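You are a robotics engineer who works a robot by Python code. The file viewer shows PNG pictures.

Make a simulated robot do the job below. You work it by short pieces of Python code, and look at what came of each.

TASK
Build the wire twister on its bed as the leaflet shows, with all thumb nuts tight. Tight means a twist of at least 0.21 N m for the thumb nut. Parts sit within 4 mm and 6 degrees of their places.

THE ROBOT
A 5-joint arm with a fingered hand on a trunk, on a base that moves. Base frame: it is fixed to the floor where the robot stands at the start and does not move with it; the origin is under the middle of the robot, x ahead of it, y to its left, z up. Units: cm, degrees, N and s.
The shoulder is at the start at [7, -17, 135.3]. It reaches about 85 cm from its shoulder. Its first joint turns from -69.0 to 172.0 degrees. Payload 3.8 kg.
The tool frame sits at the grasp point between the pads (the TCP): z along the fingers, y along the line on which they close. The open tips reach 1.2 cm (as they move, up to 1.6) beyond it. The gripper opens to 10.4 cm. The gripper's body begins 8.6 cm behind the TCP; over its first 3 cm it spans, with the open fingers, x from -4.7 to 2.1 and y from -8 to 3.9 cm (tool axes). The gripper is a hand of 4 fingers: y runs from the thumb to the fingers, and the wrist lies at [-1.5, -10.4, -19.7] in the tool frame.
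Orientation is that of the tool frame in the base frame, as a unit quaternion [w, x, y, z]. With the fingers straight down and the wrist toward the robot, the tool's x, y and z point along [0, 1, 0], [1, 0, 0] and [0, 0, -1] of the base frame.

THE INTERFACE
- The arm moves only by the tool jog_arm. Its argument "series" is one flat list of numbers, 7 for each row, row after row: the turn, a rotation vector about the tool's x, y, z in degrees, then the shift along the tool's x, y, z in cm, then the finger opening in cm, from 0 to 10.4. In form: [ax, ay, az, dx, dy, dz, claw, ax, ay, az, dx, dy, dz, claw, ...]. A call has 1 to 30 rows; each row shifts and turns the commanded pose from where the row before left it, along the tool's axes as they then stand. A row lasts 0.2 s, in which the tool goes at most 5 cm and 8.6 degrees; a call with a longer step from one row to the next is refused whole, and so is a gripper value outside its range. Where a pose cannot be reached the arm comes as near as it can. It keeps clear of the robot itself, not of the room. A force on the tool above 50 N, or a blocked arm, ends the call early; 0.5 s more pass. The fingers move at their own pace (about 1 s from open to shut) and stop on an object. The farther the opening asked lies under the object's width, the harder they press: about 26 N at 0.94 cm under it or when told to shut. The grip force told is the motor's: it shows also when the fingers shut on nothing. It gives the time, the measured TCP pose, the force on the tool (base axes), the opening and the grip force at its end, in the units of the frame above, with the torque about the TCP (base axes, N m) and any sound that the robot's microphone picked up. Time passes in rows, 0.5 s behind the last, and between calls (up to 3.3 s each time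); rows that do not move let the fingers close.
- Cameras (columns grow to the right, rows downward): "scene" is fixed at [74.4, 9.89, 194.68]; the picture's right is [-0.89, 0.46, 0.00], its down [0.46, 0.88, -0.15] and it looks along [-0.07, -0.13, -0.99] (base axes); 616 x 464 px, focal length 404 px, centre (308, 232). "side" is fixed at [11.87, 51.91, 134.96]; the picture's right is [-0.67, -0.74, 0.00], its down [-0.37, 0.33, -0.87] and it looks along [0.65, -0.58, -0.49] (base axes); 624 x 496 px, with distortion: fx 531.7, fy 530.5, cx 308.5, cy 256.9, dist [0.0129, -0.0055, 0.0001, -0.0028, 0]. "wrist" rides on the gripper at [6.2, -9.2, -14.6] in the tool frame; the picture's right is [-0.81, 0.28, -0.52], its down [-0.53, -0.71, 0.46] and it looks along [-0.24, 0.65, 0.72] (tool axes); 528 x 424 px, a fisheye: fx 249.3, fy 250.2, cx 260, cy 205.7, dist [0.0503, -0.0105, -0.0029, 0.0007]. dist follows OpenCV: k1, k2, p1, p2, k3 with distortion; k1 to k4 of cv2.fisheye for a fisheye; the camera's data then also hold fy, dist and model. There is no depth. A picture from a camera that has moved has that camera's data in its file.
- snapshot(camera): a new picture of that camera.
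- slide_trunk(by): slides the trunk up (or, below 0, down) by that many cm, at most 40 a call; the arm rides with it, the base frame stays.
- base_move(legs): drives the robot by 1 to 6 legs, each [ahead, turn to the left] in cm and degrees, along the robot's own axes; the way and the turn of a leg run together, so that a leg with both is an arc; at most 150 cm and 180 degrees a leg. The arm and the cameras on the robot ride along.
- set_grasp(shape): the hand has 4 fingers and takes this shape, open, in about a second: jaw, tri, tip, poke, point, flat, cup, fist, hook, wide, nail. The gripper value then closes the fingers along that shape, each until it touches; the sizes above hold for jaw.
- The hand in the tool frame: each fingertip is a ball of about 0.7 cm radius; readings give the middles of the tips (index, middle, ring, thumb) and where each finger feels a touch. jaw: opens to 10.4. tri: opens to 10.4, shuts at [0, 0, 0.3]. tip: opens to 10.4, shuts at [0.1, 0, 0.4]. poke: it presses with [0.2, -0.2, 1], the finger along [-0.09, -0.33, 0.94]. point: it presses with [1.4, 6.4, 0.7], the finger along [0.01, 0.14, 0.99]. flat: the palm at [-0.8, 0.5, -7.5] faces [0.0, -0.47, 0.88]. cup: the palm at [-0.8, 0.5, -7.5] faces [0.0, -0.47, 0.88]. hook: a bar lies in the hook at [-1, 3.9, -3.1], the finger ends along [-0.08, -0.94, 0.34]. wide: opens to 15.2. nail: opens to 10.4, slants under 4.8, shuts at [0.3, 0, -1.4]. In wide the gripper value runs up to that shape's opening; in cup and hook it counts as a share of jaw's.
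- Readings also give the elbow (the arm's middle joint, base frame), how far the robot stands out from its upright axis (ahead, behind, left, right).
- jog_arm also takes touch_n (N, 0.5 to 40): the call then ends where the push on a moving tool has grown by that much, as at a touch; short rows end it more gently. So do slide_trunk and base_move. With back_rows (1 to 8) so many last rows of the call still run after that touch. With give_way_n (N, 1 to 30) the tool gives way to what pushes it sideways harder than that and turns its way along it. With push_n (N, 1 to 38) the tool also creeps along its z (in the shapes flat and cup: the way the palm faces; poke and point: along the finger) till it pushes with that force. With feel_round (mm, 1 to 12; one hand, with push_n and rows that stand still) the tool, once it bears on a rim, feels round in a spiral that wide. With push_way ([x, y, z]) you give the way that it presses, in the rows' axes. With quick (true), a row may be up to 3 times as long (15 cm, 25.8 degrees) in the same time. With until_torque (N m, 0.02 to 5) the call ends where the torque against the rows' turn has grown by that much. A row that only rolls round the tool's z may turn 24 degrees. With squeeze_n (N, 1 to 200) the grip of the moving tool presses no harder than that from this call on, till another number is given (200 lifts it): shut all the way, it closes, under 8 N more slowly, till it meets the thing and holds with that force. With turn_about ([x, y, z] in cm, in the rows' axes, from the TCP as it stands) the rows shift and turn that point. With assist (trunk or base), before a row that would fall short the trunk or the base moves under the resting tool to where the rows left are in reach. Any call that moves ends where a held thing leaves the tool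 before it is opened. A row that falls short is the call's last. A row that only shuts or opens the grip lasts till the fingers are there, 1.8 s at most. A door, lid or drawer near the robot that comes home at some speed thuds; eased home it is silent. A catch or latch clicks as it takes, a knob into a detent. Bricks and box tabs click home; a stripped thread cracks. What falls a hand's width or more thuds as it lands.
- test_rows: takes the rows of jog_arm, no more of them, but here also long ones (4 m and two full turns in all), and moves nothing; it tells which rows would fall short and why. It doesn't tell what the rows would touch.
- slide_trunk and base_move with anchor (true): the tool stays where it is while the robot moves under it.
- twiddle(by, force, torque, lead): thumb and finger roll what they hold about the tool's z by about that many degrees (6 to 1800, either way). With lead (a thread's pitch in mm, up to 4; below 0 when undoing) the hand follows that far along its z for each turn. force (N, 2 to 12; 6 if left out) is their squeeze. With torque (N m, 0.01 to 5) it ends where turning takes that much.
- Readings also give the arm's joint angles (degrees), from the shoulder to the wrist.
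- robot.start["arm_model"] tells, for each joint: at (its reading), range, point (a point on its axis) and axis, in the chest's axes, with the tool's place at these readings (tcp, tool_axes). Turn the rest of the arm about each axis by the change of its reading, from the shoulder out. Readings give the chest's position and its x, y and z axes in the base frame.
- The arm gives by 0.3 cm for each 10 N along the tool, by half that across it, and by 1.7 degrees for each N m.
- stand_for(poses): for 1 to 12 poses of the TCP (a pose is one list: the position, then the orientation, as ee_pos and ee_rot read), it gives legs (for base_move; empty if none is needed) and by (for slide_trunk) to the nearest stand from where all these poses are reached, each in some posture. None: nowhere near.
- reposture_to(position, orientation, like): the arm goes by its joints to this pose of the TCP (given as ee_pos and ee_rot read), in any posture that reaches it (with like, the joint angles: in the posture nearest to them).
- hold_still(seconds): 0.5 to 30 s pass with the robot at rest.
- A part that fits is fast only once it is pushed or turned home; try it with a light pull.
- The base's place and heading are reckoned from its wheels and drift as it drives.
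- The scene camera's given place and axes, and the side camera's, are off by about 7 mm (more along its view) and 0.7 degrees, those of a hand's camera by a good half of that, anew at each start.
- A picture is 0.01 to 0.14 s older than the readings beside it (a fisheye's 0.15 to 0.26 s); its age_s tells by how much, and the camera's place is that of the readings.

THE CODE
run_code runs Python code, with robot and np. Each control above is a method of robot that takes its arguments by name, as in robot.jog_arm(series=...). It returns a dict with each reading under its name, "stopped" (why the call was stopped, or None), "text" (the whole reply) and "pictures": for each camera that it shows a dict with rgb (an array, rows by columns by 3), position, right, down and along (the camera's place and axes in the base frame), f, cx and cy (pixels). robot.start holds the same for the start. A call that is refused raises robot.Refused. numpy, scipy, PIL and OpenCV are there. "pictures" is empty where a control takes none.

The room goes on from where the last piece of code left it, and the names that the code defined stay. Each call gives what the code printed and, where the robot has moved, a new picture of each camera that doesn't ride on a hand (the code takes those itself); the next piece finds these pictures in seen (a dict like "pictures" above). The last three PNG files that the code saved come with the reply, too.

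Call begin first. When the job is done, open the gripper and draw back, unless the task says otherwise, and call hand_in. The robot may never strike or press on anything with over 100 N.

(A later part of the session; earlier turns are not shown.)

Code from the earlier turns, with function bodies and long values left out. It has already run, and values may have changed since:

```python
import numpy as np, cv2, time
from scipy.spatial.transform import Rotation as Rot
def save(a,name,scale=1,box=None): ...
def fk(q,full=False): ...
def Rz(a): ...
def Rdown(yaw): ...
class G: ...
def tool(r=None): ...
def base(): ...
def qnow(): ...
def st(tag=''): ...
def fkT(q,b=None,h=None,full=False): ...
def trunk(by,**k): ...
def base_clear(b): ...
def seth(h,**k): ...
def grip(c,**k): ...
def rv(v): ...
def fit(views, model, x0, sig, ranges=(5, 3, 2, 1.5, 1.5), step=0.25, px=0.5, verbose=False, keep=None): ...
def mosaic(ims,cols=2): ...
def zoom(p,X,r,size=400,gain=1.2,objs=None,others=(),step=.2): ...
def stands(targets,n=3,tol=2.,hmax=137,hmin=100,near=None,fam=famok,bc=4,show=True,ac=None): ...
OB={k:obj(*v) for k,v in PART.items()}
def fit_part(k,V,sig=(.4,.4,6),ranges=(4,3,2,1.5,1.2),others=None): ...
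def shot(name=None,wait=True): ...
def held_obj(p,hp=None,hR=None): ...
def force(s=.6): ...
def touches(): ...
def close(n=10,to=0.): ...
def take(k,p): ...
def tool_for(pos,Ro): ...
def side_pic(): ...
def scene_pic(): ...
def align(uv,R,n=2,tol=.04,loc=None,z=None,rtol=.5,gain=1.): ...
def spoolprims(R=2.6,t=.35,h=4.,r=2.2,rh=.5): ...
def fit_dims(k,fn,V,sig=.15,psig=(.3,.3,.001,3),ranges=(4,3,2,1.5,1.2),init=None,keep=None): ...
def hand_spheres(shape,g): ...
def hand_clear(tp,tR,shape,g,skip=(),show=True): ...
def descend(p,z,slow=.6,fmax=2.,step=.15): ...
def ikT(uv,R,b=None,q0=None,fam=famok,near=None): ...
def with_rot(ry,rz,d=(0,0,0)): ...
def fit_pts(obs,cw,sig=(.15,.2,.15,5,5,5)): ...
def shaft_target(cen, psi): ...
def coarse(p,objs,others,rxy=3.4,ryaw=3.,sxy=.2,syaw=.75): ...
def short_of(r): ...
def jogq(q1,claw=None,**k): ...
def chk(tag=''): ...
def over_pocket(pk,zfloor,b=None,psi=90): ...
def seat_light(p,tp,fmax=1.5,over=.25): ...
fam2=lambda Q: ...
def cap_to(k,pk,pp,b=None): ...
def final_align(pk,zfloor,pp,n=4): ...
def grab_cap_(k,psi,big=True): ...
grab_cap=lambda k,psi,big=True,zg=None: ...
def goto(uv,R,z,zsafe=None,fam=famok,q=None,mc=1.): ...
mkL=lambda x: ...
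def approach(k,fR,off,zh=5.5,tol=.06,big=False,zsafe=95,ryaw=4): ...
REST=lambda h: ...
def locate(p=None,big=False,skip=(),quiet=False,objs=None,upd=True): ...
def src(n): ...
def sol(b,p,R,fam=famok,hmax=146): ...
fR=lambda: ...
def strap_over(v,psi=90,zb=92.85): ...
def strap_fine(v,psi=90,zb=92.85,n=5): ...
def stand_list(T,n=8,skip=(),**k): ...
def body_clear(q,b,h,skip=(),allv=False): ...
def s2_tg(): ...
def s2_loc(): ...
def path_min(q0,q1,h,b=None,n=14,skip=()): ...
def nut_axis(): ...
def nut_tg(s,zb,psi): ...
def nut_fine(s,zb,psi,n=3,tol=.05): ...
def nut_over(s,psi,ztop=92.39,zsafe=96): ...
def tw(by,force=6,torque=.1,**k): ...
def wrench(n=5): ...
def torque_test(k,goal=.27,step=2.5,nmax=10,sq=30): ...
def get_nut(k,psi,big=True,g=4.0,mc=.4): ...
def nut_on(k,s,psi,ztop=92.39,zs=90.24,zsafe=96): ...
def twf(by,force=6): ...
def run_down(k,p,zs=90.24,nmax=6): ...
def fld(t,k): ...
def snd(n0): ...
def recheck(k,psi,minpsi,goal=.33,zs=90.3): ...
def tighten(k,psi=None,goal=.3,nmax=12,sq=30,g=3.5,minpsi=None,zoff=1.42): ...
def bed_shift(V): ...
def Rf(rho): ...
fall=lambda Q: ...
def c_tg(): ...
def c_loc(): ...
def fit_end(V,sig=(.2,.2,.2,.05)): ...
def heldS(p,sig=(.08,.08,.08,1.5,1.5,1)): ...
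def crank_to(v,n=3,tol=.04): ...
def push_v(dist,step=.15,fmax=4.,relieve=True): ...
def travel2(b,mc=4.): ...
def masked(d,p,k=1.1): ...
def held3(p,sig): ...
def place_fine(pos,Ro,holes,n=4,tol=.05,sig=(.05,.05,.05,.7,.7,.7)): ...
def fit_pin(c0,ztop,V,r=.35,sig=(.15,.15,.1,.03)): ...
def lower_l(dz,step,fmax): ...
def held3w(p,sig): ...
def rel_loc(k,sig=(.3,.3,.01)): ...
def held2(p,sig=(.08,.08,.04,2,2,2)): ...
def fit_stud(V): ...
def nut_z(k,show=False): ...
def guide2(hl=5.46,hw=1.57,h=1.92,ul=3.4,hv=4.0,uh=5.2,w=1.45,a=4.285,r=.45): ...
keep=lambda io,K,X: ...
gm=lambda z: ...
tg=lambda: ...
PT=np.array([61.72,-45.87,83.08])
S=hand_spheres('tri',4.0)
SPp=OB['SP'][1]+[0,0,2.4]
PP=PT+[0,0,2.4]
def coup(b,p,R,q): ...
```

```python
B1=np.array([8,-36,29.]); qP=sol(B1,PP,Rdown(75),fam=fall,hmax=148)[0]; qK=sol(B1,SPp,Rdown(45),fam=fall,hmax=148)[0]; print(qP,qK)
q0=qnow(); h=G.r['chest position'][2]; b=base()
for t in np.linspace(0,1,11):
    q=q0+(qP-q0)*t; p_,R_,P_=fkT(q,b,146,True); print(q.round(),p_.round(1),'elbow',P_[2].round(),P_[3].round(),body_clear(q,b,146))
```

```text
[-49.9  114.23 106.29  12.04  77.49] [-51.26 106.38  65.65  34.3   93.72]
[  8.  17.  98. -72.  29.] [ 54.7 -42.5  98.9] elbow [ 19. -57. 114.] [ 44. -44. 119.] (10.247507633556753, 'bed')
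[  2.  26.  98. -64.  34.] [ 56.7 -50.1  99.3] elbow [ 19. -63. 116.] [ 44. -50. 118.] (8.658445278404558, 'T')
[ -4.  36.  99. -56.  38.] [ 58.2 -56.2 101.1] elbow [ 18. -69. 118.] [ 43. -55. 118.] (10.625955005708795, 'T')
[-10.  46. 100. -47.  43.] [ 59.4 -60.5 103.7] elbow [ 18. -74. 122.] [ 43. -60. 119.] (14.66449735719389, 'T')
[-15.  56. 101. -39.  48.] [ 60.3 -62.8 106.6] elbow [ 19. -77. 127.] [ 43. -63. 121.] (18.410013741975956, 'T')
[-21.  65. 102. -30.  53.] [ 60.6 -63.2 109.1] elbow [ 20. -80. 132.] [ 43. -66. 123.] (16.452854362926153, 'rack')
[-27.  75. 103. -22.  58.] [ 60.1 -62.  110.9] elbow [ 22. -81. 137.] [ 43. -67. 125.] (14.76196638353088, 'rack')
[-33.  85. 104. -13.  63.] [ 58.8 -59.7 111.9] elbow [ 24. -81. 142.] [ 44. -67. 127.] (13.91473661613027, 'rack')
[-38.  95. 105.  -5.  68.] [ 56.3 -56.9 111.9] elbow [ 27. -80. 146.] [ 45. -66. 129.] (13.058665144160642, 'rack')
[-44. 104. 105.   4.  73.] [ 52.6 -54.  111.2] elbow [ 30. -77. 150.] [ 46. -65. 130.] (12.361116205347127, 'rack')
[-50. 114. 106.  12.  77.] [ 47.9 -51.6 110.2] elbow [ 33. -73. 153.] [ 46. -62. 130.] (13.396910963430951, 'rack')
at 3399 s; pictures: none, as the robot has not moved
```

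```python
seth(147.); chk('up'); jogq(qP); chk('arm'); st()
travel2(B1)
p=locate(big=True); st(); save(p['rgb'],'a.png')
```

```text
p [ 47.8  -51.4  111.06] yaw 72.2 tilt [ 0.1 -0.1] base [ -5.5 -39.1  26.3] h 147.0 q [-50 114 106  12  78] F [ 0.7 -0.5  0.7] M [-0.   -0.01  0.  ] gap 4.28 grip 0.0 
  legs [[0.0, -13.3], [13.8, 0.0], [0.0, 16.0]] (7.146611208095374, 'rack')
  drove to [  8.1 -35.9  29. ]
  loc d [ 0.05 -0.09 -0.14  0.02 -0.    0.01] sd [0.03 0.03 0.03] inl 0.88 n 976
 p [ 61.83 -45.98 111.27] yaw 75.3 tilt [ 0.2 -0.3] base [  8.2 -36.   29. ] h 147.1 q [-50 114 106  12  77] F [ 0.3  0.4 -0.2] M [-0.02 -0.02 -0.01] gap 4.28 grip 0.2 {'mean force': [0.15, -0.01, -0.02]}
at 3411 s; pictures: scene, side, a.png
```

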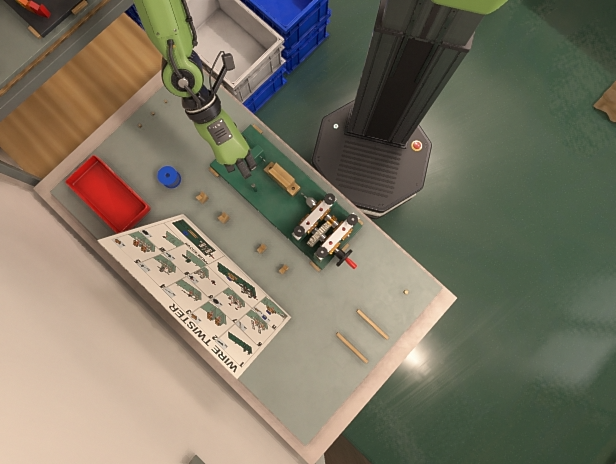

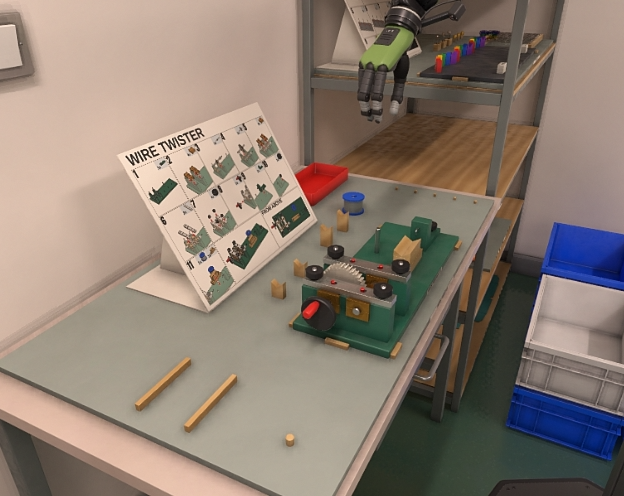

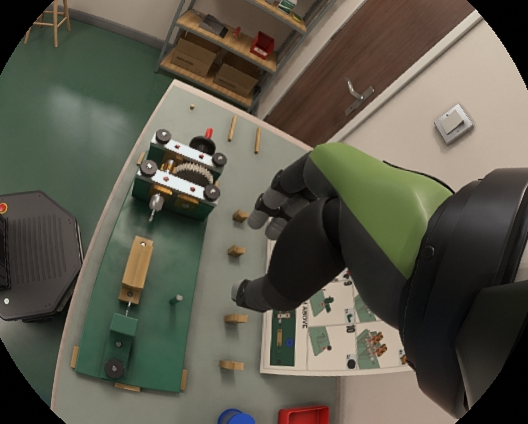

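```python
grip(6.6)
trunk(-(tool()[0][2]-94.5),touch_n=5); chk('down')
p1=locate(); d=masked(side_pic(),p1); s=masked(scene_pic(),p1)
post=fit_pin(PT[:2],88.5,[p1,d,s],r=.4); post1=fit_pin(PT[:2],88.5,[p1],r=.4,sig=(.15,.15,.02,.03))
st()
save(mosaic([zoom(c,PT+[0,0,3],5,500,objs=[post],gain=1.5) for c in (p1,d,s)]+[zoom(p1,PT+[0,0,3],5,500,objs=[],gain=1.5)]),'a.png'); save(p1['rgb'],'b.png')
```

```text
loc d [-0.07  0.03  0.01 -0.15 -0.01 -0.02] sd [0.01 0.01 0.02] inl 0.86 n 940
  pin [ 61.72 -45.87] [ 0.05 -0.08 -0.06  0.05] sd [0.02 0.02 0.05 0.01] inl 0.89 n 57
  pin [ 61.72 -45.87] [ 0.02 -0.09 -0.    0.04] sd [0.02 0.02 0.02 0.01] inl 0.89 n 37
 p [ 61.8  -45.89  94.48] yaw 75.2 tilt [ 0.2 -0.2] base [  8.1 -36.   29. ] h 130.4 q [-50 114 106  12  77] F [0.  0.1 0.7] M [0.02 0.01 0.02] gap 6.57 grip 0.2 {'mean force': [0.35, -0.41, -0.25]}
at 3423 s; pictures: scene, side, a.png, b.png
```

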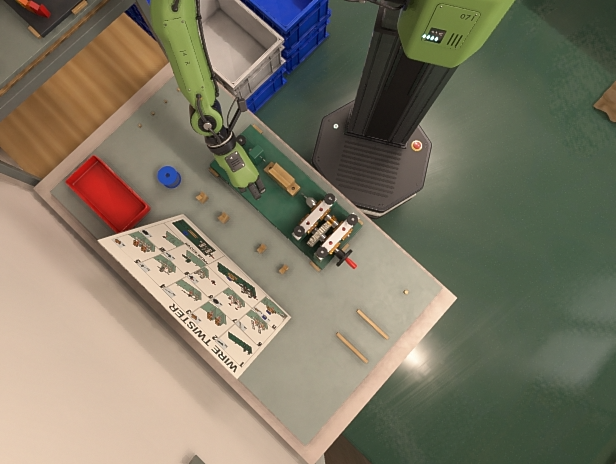

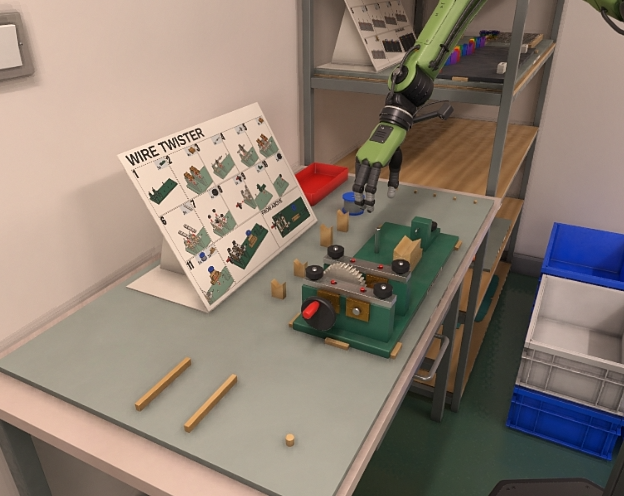

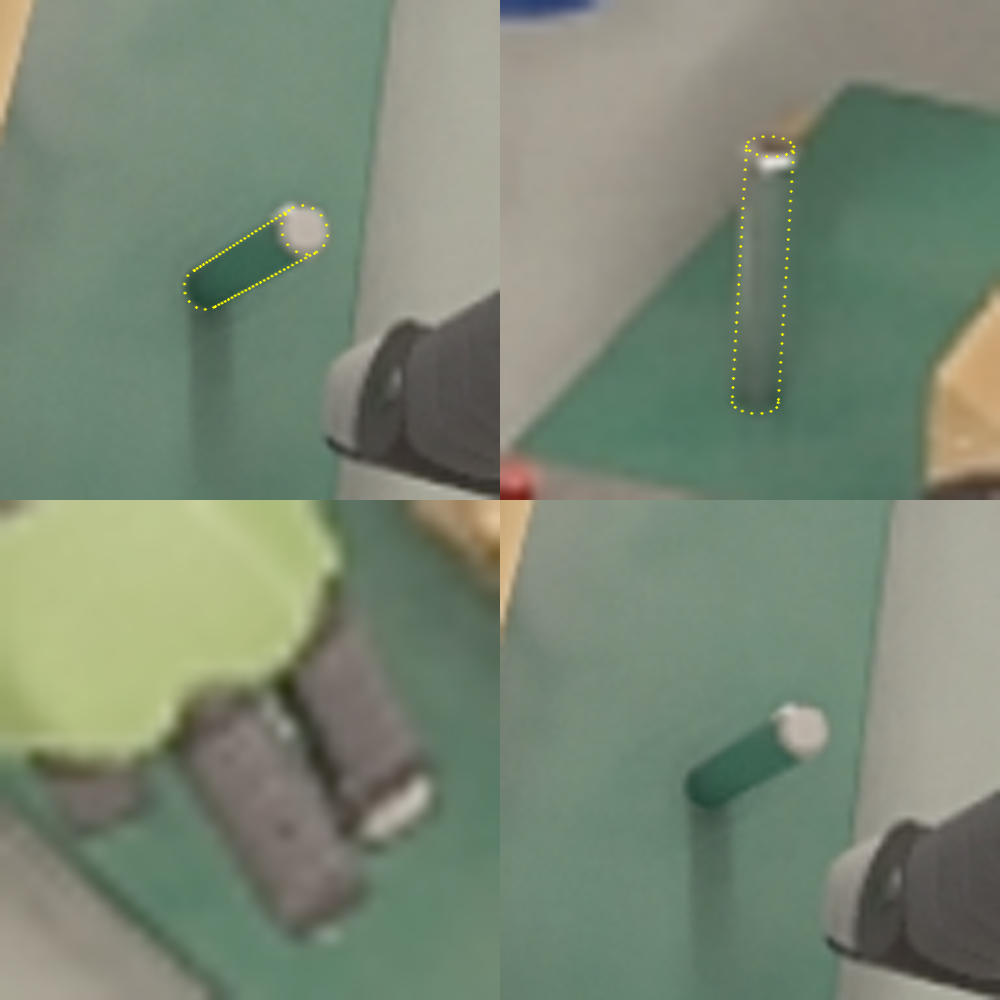

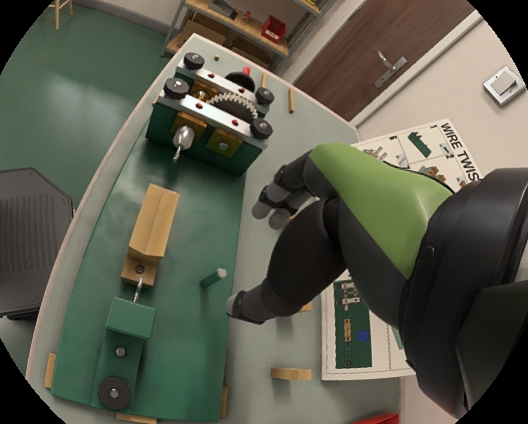

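```python
PT=np.array([61.74,-45.93,83.08])
RK=Rdown(42); qK=sol(base(),SPp,RK,fam=fall,hmax=148)[0]; print(qK)
print(goto(SPp,RK,92.,zsafe=98.,q=qK,mc=3.))
p=locate(skip=['SP']); d=masked(side_pic(),p); s=masked(scene_pic(),p)
print(fit_part('SP',[p],sig=(.4,.4,.01)),OB['SP'][1]); st()
o=OB['SP']
save(mosaic([zoom(c,o[1]+[0,0,2],6,500,objs=[o],gain=1.5) for c in (p,d,s)]+[zoom(p,o[1]+[0,0,2],6,500,objs=[],gain=1.5)]),'a.png'); save(p['rgb'],'b.png')
```

```text
[-51.5  105.86  67.44  30.66  95.55]
(5.574603049412264, 'SP')
  loc d [ 0.11 -0.02  0.12  0.19  0.07  0.05] sd [0.02 0.02 0.04] inl 0.90 n 229
(array([ 0.11, -0.28, -0.  ]), array([0.01, 0.01, 0.01]), 0.8860539692775887, 189.62284485229083) [ 75.64 -66.29  81.45]
 p [ 75.67 -66.    91.86] yaw 42.1 tilt [-0.  -0.3] base [  8.2 -36.1  29. ] h 125.6 q [-52 106  68  30  96] F [ 0.8 -0.4  0.5] M [-0.03 -0.01  0.02] gap 6.57 grip 0.1 {'mean force': [-0.45, -0.04, 0.11]}
at 3429 s; pictures: scene, side, a.png, b.png
```

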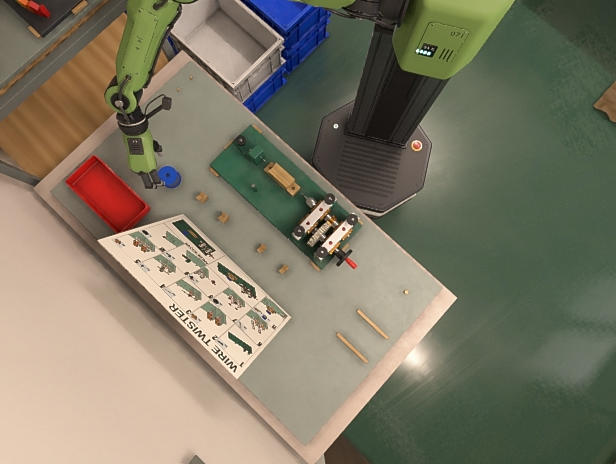

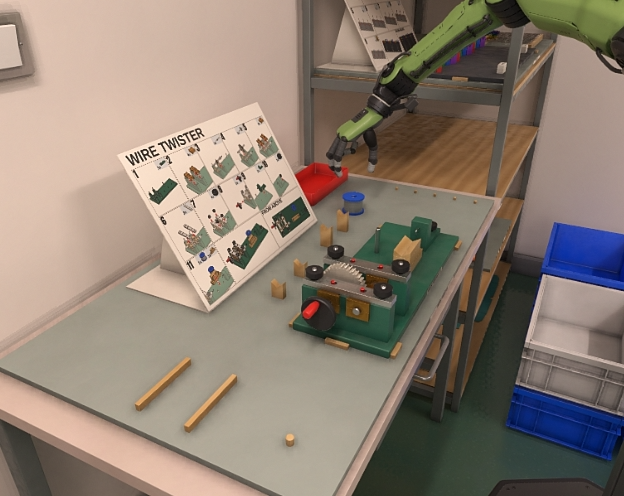

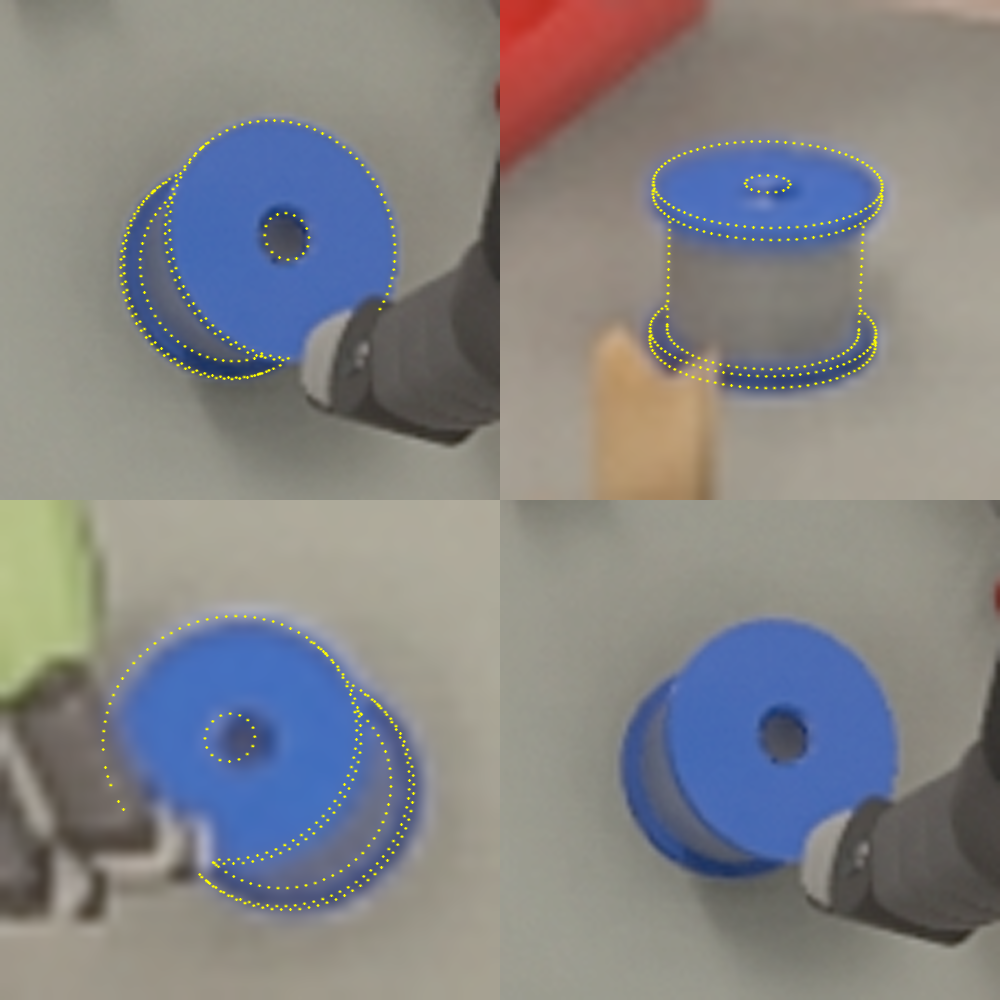

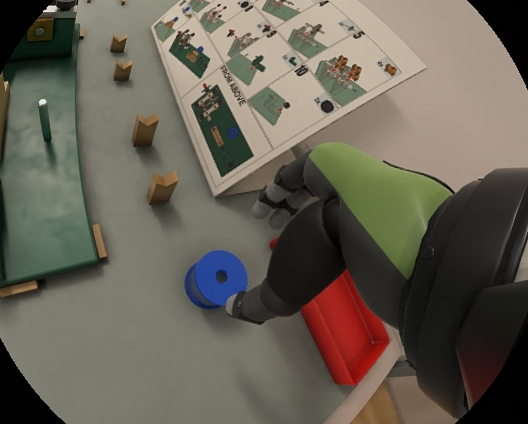

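```python
trunk(-(tool()[0][2]-88.2),touch_n=4); chk('down')
tgS=lambda:(OB['SP'][1]-RK@np.array([0,.05,0]),RK)
p=align(tgS,RK,4,tol=.05,loc=rel_loc('SP'),z=88.2,rtol=.4,gain=.8)
print(OB['SP'][1]); st()
print(descend(p,83.8,slow=.6,fmax=1.5,step=.3))
p=rel_loc('SP')(); o=OB['SP']; print(o[1], p['tool'][1].T@(o[1]-p['tool'][0])); st()
d=side_pic()
save(mosaic([zoom(c,o[1]+[0,0,2],7,600,objs=[o],gain=1.5) for c in (p,d)]),'a.png')
```

```text
align (-0.00 -0.37) (-0.01 -0.10) (0.01 -0.03) rot [-0.06 -0.23 -0.01] z 88.21 inl 0.90
[ 75.66 -66.22  81.45]
 p [ 75.63 -66.15  88.19] yaw 42.0 tilt [-0.3  0. ] base [  8.1 -36.1  29. ] h 121.7 q [-52 106  67  31  96] F [ 0.2 -0.5 -0.5] M [-0.02  0.01 -0.02] gap 6.57 grip 0.0 {'mean force': [0.14, 0.2, -0.4]}
  lower 0.30:0.3 0.60:-0.3 f [ 0.1  0.  -0.4] z 83.64
(0.6, array([ 0.1 ,  0.01, -0.35]))
[ 75.56 -66.22  81.45] [-0.    0.01  2.23]
 p [ 75.68 -66.26  83.64] yaw 42.0 tilt [-0.2 -0. ] base [  8.3 -36.2  29. ] h 117.3 q [-52 106  67  31  96] F [-0.6  0.7 -0.5] M [-0.04  0.01  0.01] gap 6.57 grip 0.0 {'mean force': [0.03, -0.05, -0.08]}
at 3442 s; pictures: scene, side, a.png
```

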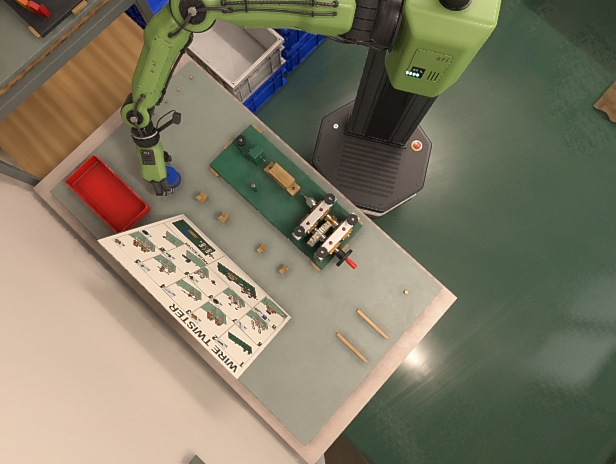

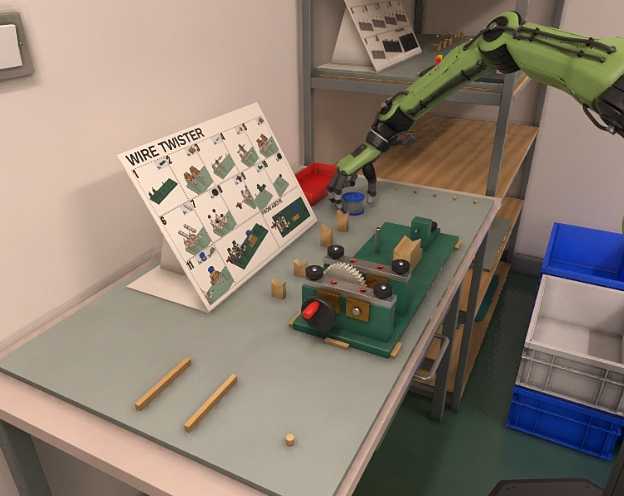

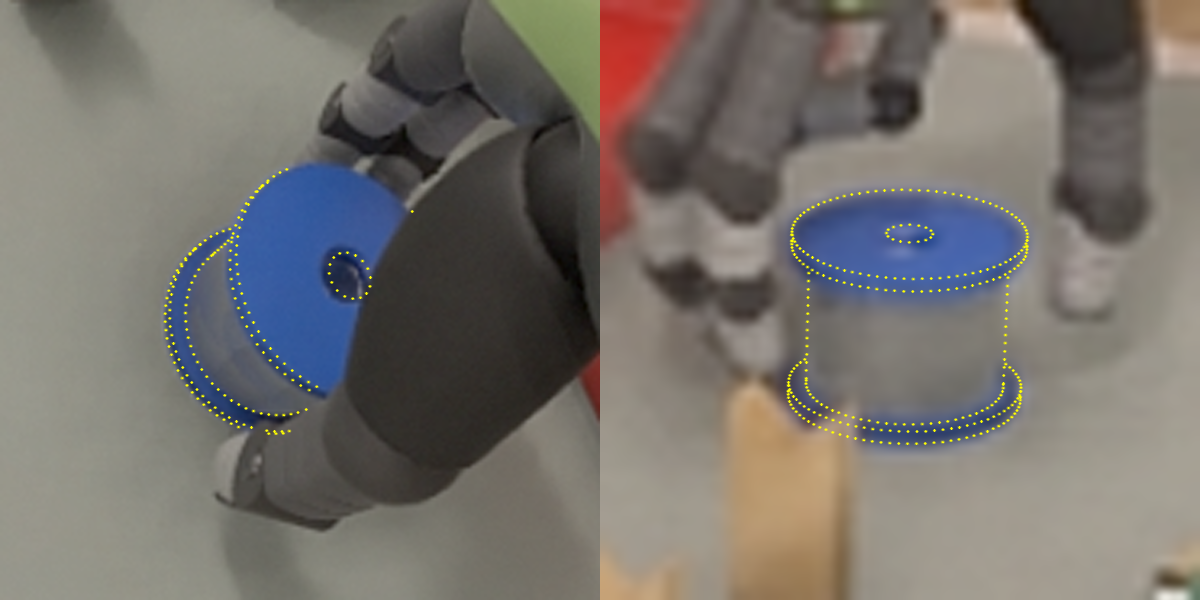

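```python
pA=p
grip(5.4); close(8)
p=shot(); d=side_pic(); o=OB['SP']; st()
fit_part('SP',[p],sig=(.3,.3,.01),ranges=(3,2,1.5,1.2)); o=OB['SP']; print(p['tool'][1].T@(o[1]-p['tool'][0]))
save(mosaic([zoom(c,o[1]+[0,0,2],7,600,objs=[o],gain=1.5) for c in (p,d)]),'a.png')
```

```text
closed gap 3.79 grip 7.9 F [-0.2  0.6  0.1] {'touch': [[0.69, 2.23, 0.4], [-0.81, 1.96, 0.42], None, [-0.13, -2.14, 0.1]]} [[0.92, 2.57, 0.43], [-0.92, 2.53, 0.45], [-2.54, -0.51, -6.58], [0.02, -2.76, 0.32]]
 p [ 75.67 -66.24  83.62] yaw 42.0 tilt [-0.2 -0. ] base [  8.3 -36.2  29. ] h 117.2 q [-52 106  67  31  96] F [ 0.6  0.4 -0.8] M [ 0.02 -0.04 -0.02] gap 3.75 grip 8.2 {'mean force': [-0.07, 0.19, 0.02], 'touch': [[0.6, 2.05, 0.39], [-0.82, 1.99, 0.39], None, [-0.15, -2.16, 0.14]]}
[-0.01 -0.19  2.21]
at 3446 s; pictures: scene, side, a.png
```

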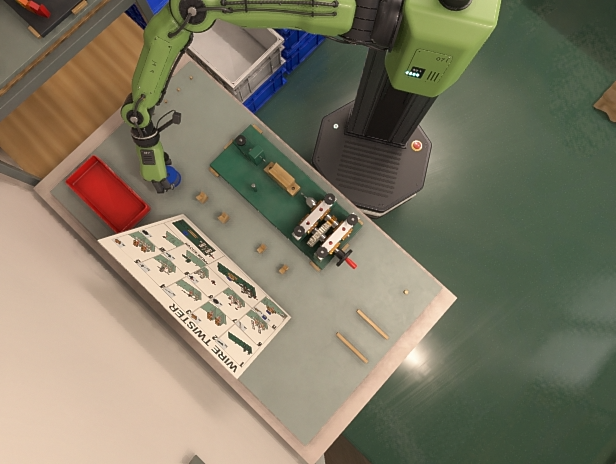

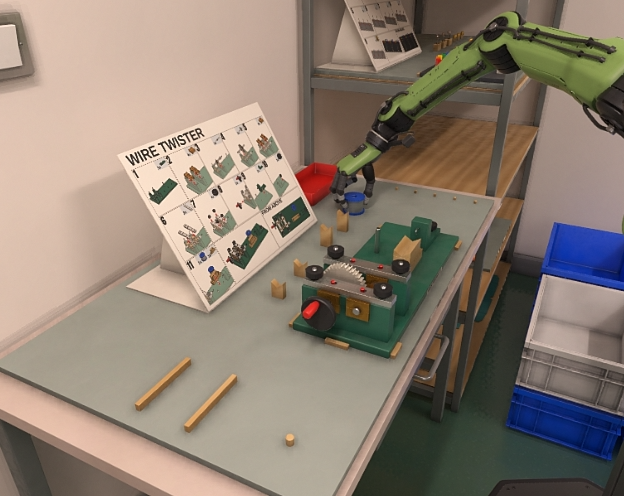

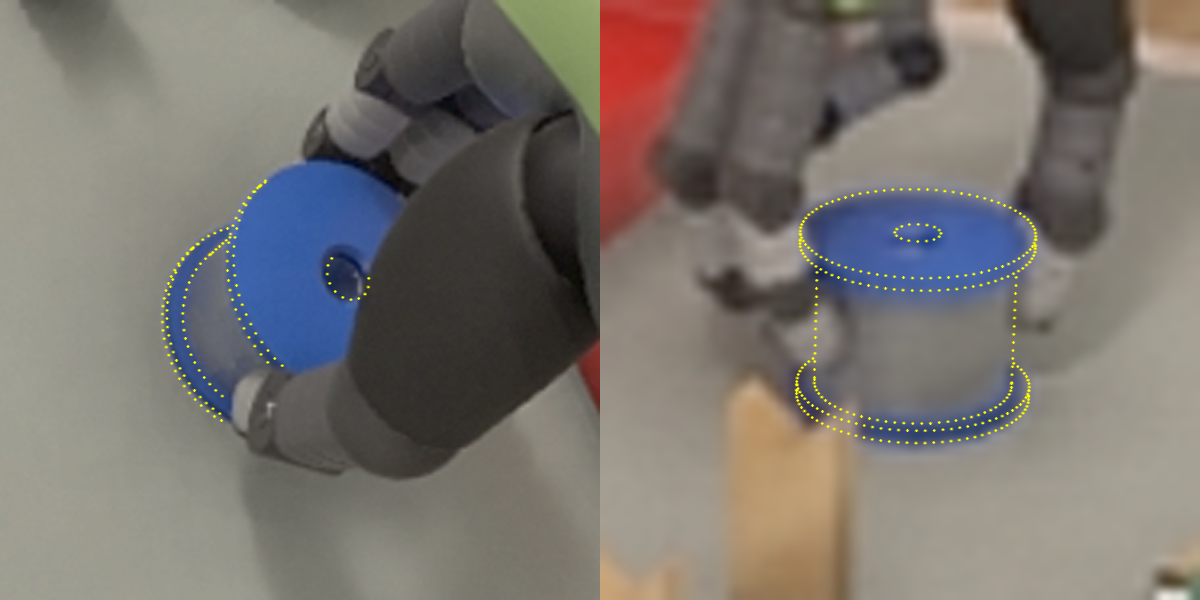

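```python
close(12)
pB=shot(); 
x=fit_dims('SP',spoolprims,[pA],sig=.1,psig=(.3,.3,.05,.001),init=dict(R=2.65,t=.3,h=4.,r=2.25,rh=.52),ranges=(3,2,1.5,1.2))
print(pA['tool'][1].T@(OB['SP'][1]-pA['tool'][0]))
take('SP',pA)
for dz in (.4,.8,1.2,2.,3.):
    trunk(dz); print(dz,force(.8).round(1),G.r['finger_gap'],touches())
G.f0=force(1.5)
p=locate(quiet=True); V=held3(p,(.1,.1,.1,2,2,.01)); ho=held_obj(p); print(G.hp,Rot.from_matrix(ho[2]).as_rotvec(degrees=True)); st()
save(mosaic([zoom(c,ho[1]+[0,0,0],9,560,objs=[ho],gain=1.5) for c in [p]+V]),'a.png'); save(p['rgb'],'b.png')
```

```text
closed gap 3.74 grip 11.6 F [ 0.3  0.7 -0.1] {'touch': [[0.58, 2.08, 0.39], [-0.67, 1.97, 0.43], None, [-0.09, -2.22, 0.13]]} [[0.86, 2.54, 0.42], [-0.86, 2.5, 0.45], [-2.54, -0.51, -6.58], [0.02, -2.76, 0.32]]
SP [ 75.6  -66.24  81.44] yaw -0.0 inl 0.85 {'R': 2.69, 't': 0.09, 'h': 3.67, 'r': 2.2, 'rh': 0.49}
[-0.04  0.03  2.24]
0.4 [ 0.1 -0.2 -2.7] 3.74 {'touch': [[0.6, 2.09, 0.42], [-0.7, 2.07, 0.41], None, [-0.13, -2.14, 0.13]]}
0.8 [ 0.  -0.1 -2.8] 3.74 {'touch': [[0.67, 2.11, 0.39], [-0.64, 1.98, 0.37], None, [-0.11, -2.19, 0.05]]}
1.2 [-0.2  0.2 -2.5] 3.74 {'touch': [[0.65, 2.21, 0.41], [-0.68, 2.03, 0.43], None, [-0.09, -2.14, 0.02]]}
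2.0 [-0.2 -0.  -3. ] 3.74 {'touch': [[0.55, 2.08, 0.39], [-0.68, 1.98, 0.33], None, [-0.16, -2.25, 0.07]]}
3.0 [ 0.  0. -3.] 3.74 {'touch': [[0.65, 2.08, 0.43], [-0.65, 1.95, 0.31], None, [-0.14, -2.2, 0.14]]}
  held d [-0.06 -0.08  0.05 -0.23 -0.18 -0.  ] sd [0.01 0.02 0.03 0.29 0.23 0.01] inl 0.79 n 217
[-0.1  -0.06  2.3 ] [ 0.24 -0.22  0.42]
 p [ 75.84 -66.24  91.19] yaw 42.5 tilt [-0.4  0.1] base [  8.2 -36.4  29.5] h 124.7 q [-52 106  67  31  96] F [ 0.6  0.4 -3.9] M [-0.01 -0.05 -0.05] gap 3.74 grip 12.3 {'mean force': [-0.45, 0.22, -3.25], 'touch': [[0.6, 2.06, 0.45], [-0.67, 1.96, 0.42], None, [-0.11, -2.26, 0.12]]}
at 3458 s; pictures: scene, side, a.png, b.png
```

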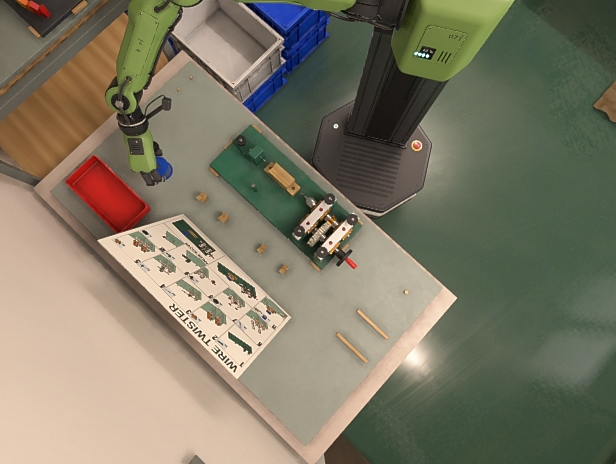

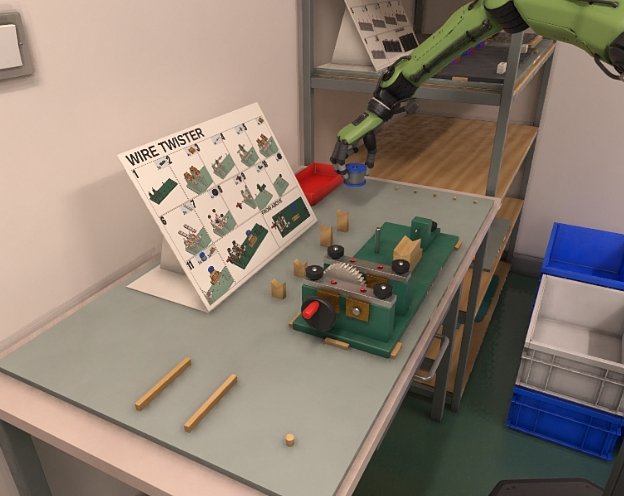

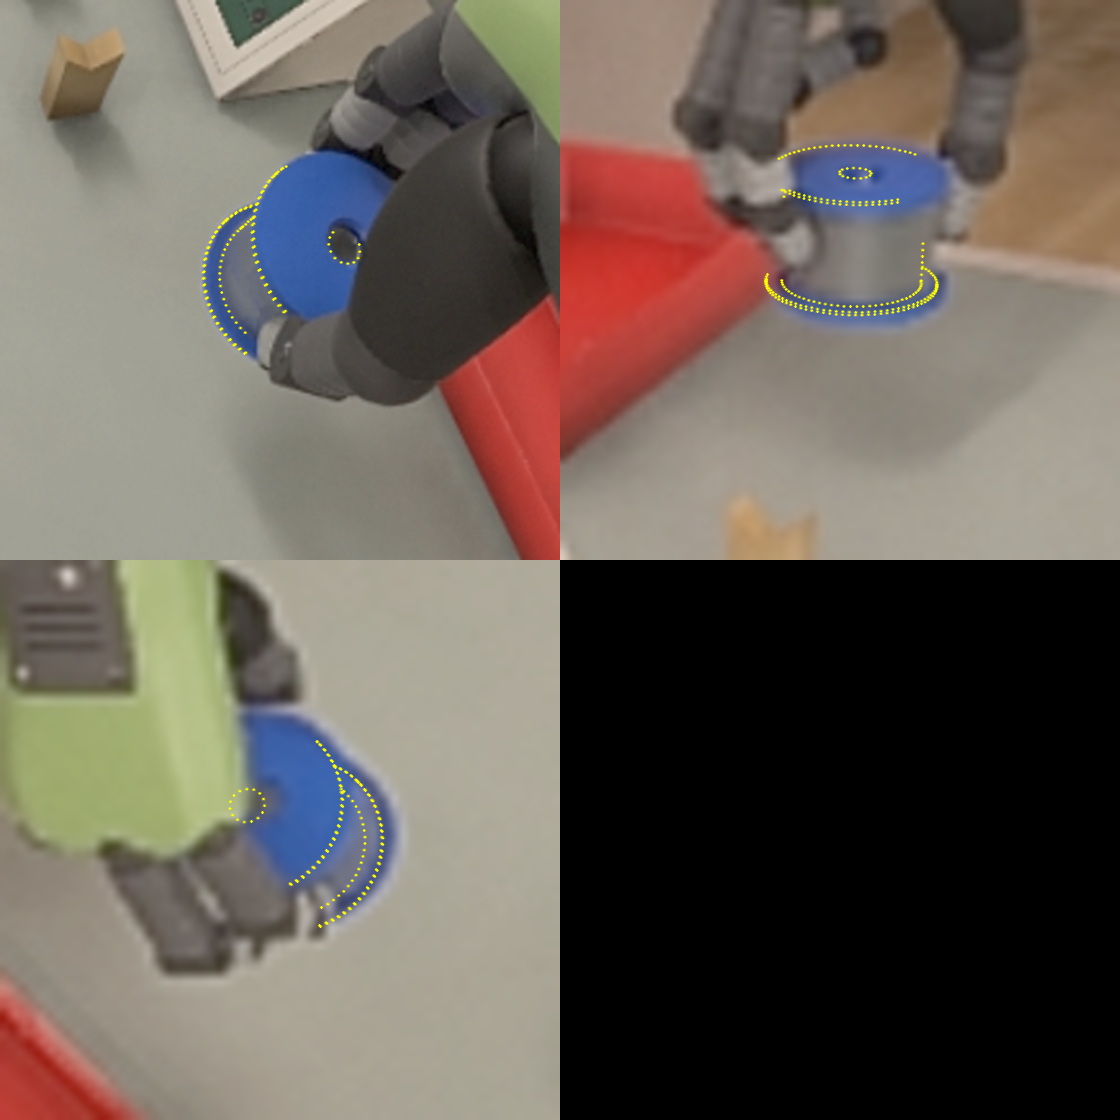

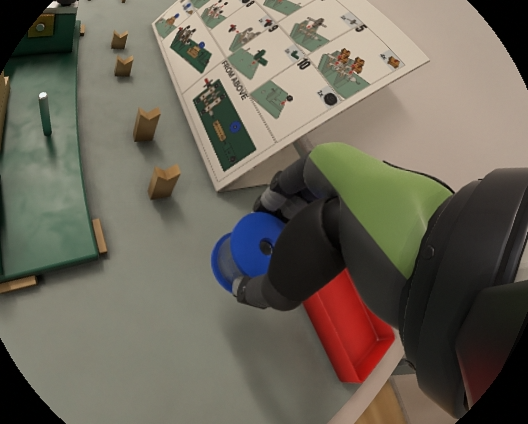

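```python
RP=Rdown(75); qP=sol(base(),PT+[0,0,2.3],RP,fam=fall,hmax=148)[0]; print(qP)
print(goto(PT,RP,92.5,zsafe=98.,q=qP,mc=1.))
p=locate(big=True); d=masked(side_pic(),p); s=masked(scene_pic(),p); st()
OB['SP']=held_obj(p); print(OB['SP'][1])
o=OB['SP']
save(mosaic([zoom(c,o[1]+[0,0,0.5],6,560,objs=[o],gain=1.5) for c in (p,d,s)]+[zoom(d,o[1]+[0,0,.5],6,560,objs=[],gain=1.5)]),'a.png'); save(p['rgb'],'b.png')
```

```text
[-50.13 113.69 106.85  11.1   77.31]
(1.791909474230195, 'bed')
  loc d [-0.05  0.01 -0.01 -0.18 -0.02 -0.49] sd [0.01 0.01 0.02] inl 0.86 n 874
 p [ 61.65 -46.02  92.64] yaw 74.5 tilt [ 0.2 -0.1] base [  8.3 -36.2  29. ] h 128.7 q [-50 114 107  11  77] F [ 0.7  0.2 -2.9] M [-0.02  0.03  0.02] gap 3.73 grip 12.4 {'mean force': [-0.31, 0.14, -2.92], 'touch': [[0.54, 2.13, 0.4], [-0.68, 2.04, 0.44], None, [-0.09, -2.15, 0.25]]}
[ 61.77 -46.1   90.3 ]
at 3464 s; pictures: scene, side, a.png, b.png
```

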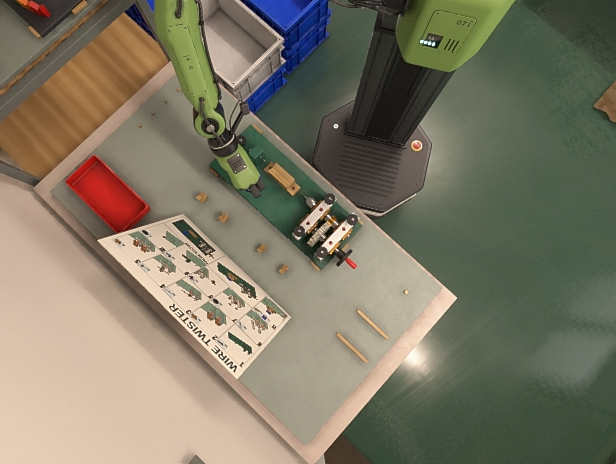

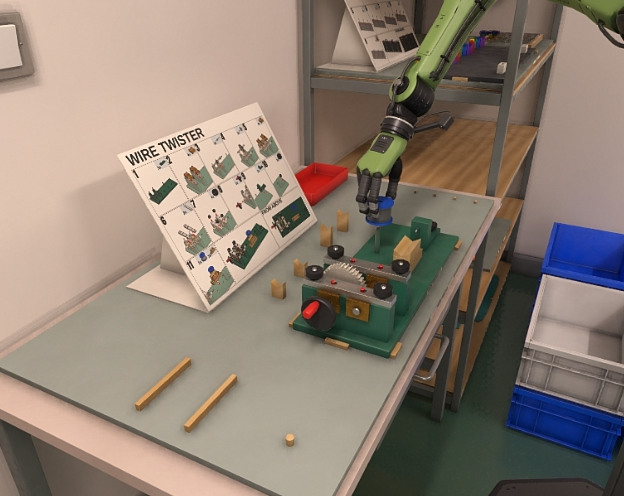

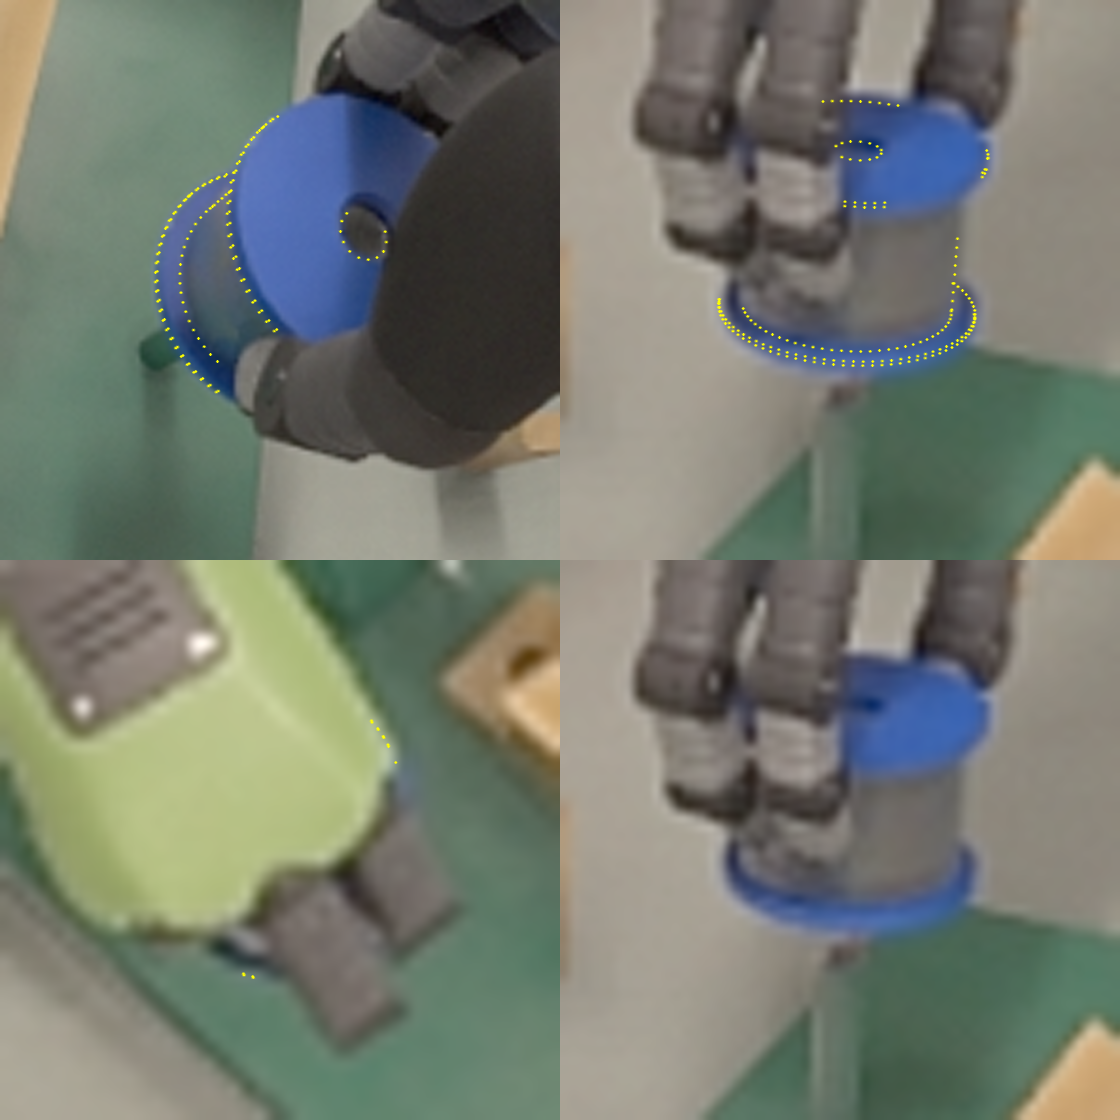

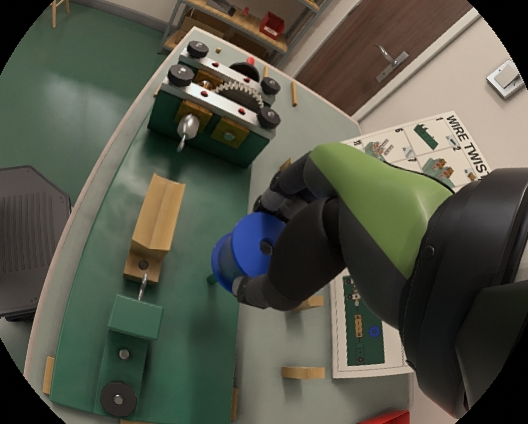

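```python
tp,tR=p['tool']; RV=Rot.from_matrix(tR).as_matrix()
hR0=pA['tool'][1].T.copy()
def mkS(x,pp):
    tp,tR=pp['tool']; return (spoolprims(*x[5:]),tp+tR@(np.array([0,0.02,2.25])+x[:3]),tR@rv([x[3],x[4],0])@hR0)
def mkA(x):
    tp,tR=pA['tool']; return (spoolprims(*x[5:10]),np.r_[(tp+tR@np.array([x[10],x[11],2.2]))[:2],81.45+x[12]],np.eye(3))
x0=np.r_[0,0,0,0,0,2.65,.25,3.85,2.2,.52,0,0,0]; sg=np.r_[.08,.08,.1,1,1,.1,.05,.2,.08,.05,.2,.2,.05]
x,sd,inl,n=fit([p,d,pA],lambda x:[(p,[mkS(x[:10],p)],[]),(d,[mkS(x[:10],p)],[]),(pA,[mkA(x)],[])],x0,sg,ranges=(3,2,1.5,1.2),step=.12)
print(x,sd,inl,n); o=mkS(x[:10],p); print(o[1])
save(mosaic([zoom(dict(c,mask=None),o[1]+[0,0,1.5],4.5,600,objs=[o],gain=1.5) for c in (p,d)]+[zoom(dict(pA,mask=None),mkA(x)[1]+[0,0,1.5],4.5,600,objs=[mkA(x)],gain=1.5)]),'a.png')
```

```text
[-0.05 -0.09  0.09  0.72  0.1   2.63  0.33  3.86  2.23  0.57  0.01  0.01 -0.01] [0.02 0.02 0.03 0.29 0.22 0.01 0.02 0.02 0.01 0.01 0.02 0.03 0.04] 0.9152587645779539 388.4533505255168
[ 61.73 -46.1   90.25]
at 3464 s; pictures: a.png
```

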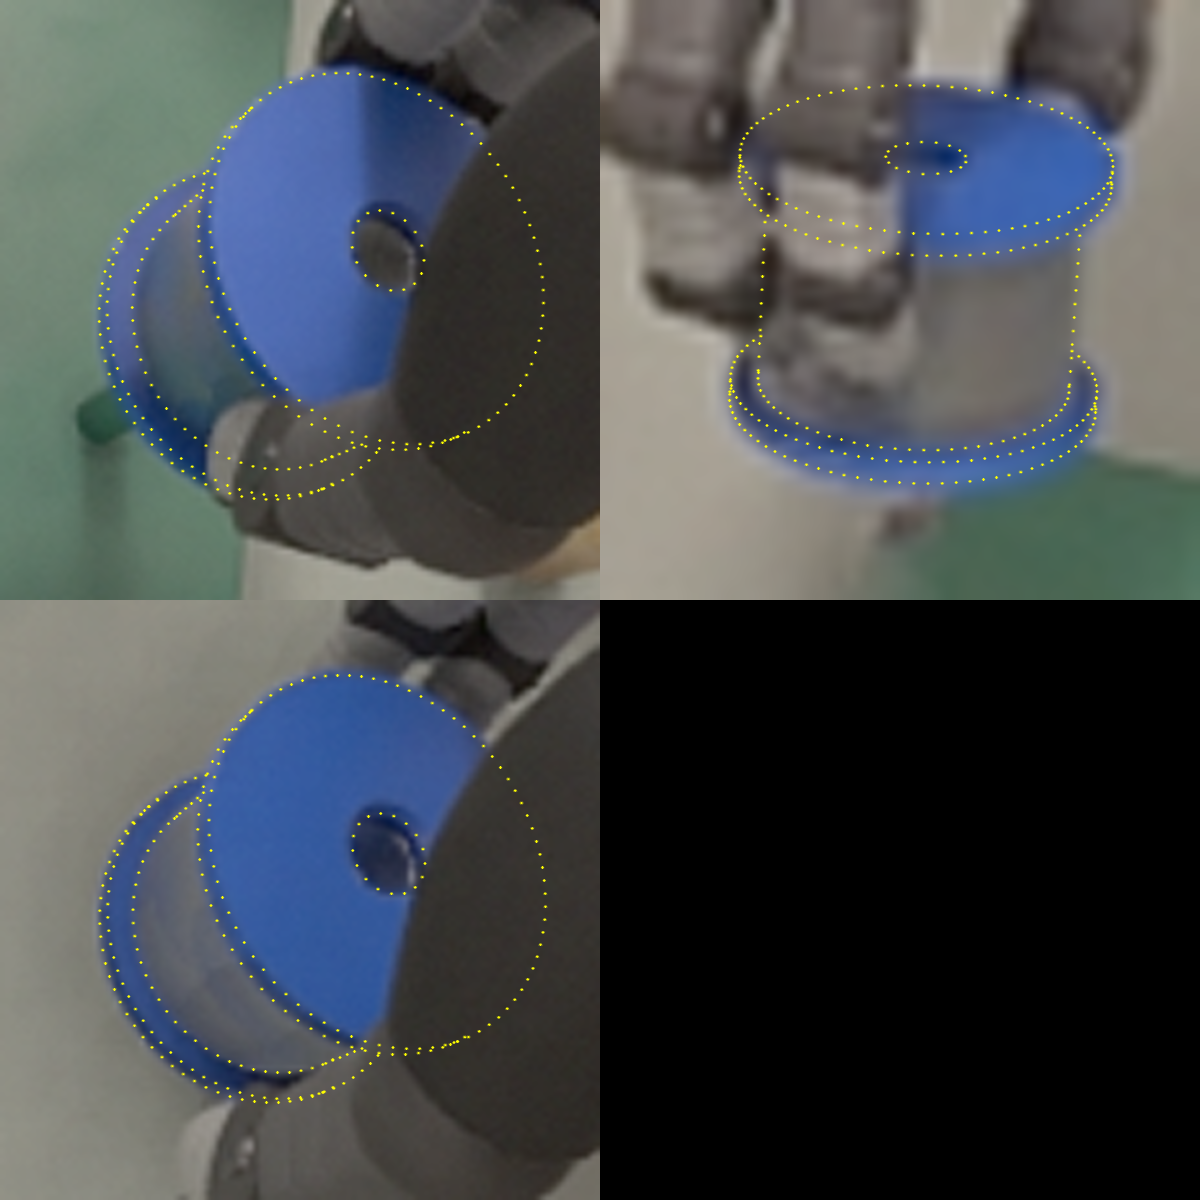

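```python
OB['SP']=(spoolprims(2.65,.3,3.85,2.23,.56),)+tuple(OB['SP'][1:]); G.hp=np.array([-.03,.01,2.32]); G.hR=hR0.copy()
RPo=Rz(75-42)
tpT,tRT=tool_for(PT+[0,0,6.3],RPo); print(tpT,np.degrees(Rot.from_matrix(tRT@RP.T).as_rotvec()))
p=align(tpT,tRT,4,tol=.04,z=tpT[2],rtol=.4,gain=.8)
G.f0=force(1.5); print(held_obj(p)[1])
done,f=lower_l(2.1,.15,1.3)
p=locate(quiet=True); ho=held_obj(p); print(ho[1]); st(); d=side_pic()
save(mosaic([zoom(dict(c,mask=None),ho[1]+[0,0,.5],6,600,objs=[ho],gain=1.5) for c in (p,d)]),'a.png')
```

```text
[ 61.72 -45.93  91.7 ] [-0.14  0.19  0.06]
  align (0.05 0.08) (0.07 -0.00) (-0.05 -0.01) (-0.05 0.00) (0.02 0.02) rot [-0.17  0.1   0.1 ] z 91.70 inl 0.89
[ 61.72 -45.94  89.38]
  lower 0.15:-0.0 0.30:-0.0 0.45:-0.1 0.60:-0.0 0.75:0.1 0.90:0.1 1.05:0.1 1.20:-0.2 1.35:-0.2 1.50:0.4 1.65:-0.5 1.80:0.6 1.95:-0.4 2.10:0.8 [-0.4  1.7  0.8]
[ 61.67 -45.9   87.34]
 p [ 61.59 -45.94  89.59] yaw 75.0 tilt [-0.3  0.2] base [  8.1 -35.9  29. ] h 125.6 q [-50 114 106  12  77] F [ 0.1  1.3 -2.2] M [ 0.03 -0.02  0.  ] gap 3.28 grip 12.1 {'mean force': [-0.8, 1.65, -1.86], 'touch': [[0.62, 2.06, 0.33], [-0.85, 2.12, 0.41], None, [-0.08, -2.11, 0.25]]}
at 3497 s; pictures: scene, side, a.png
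```

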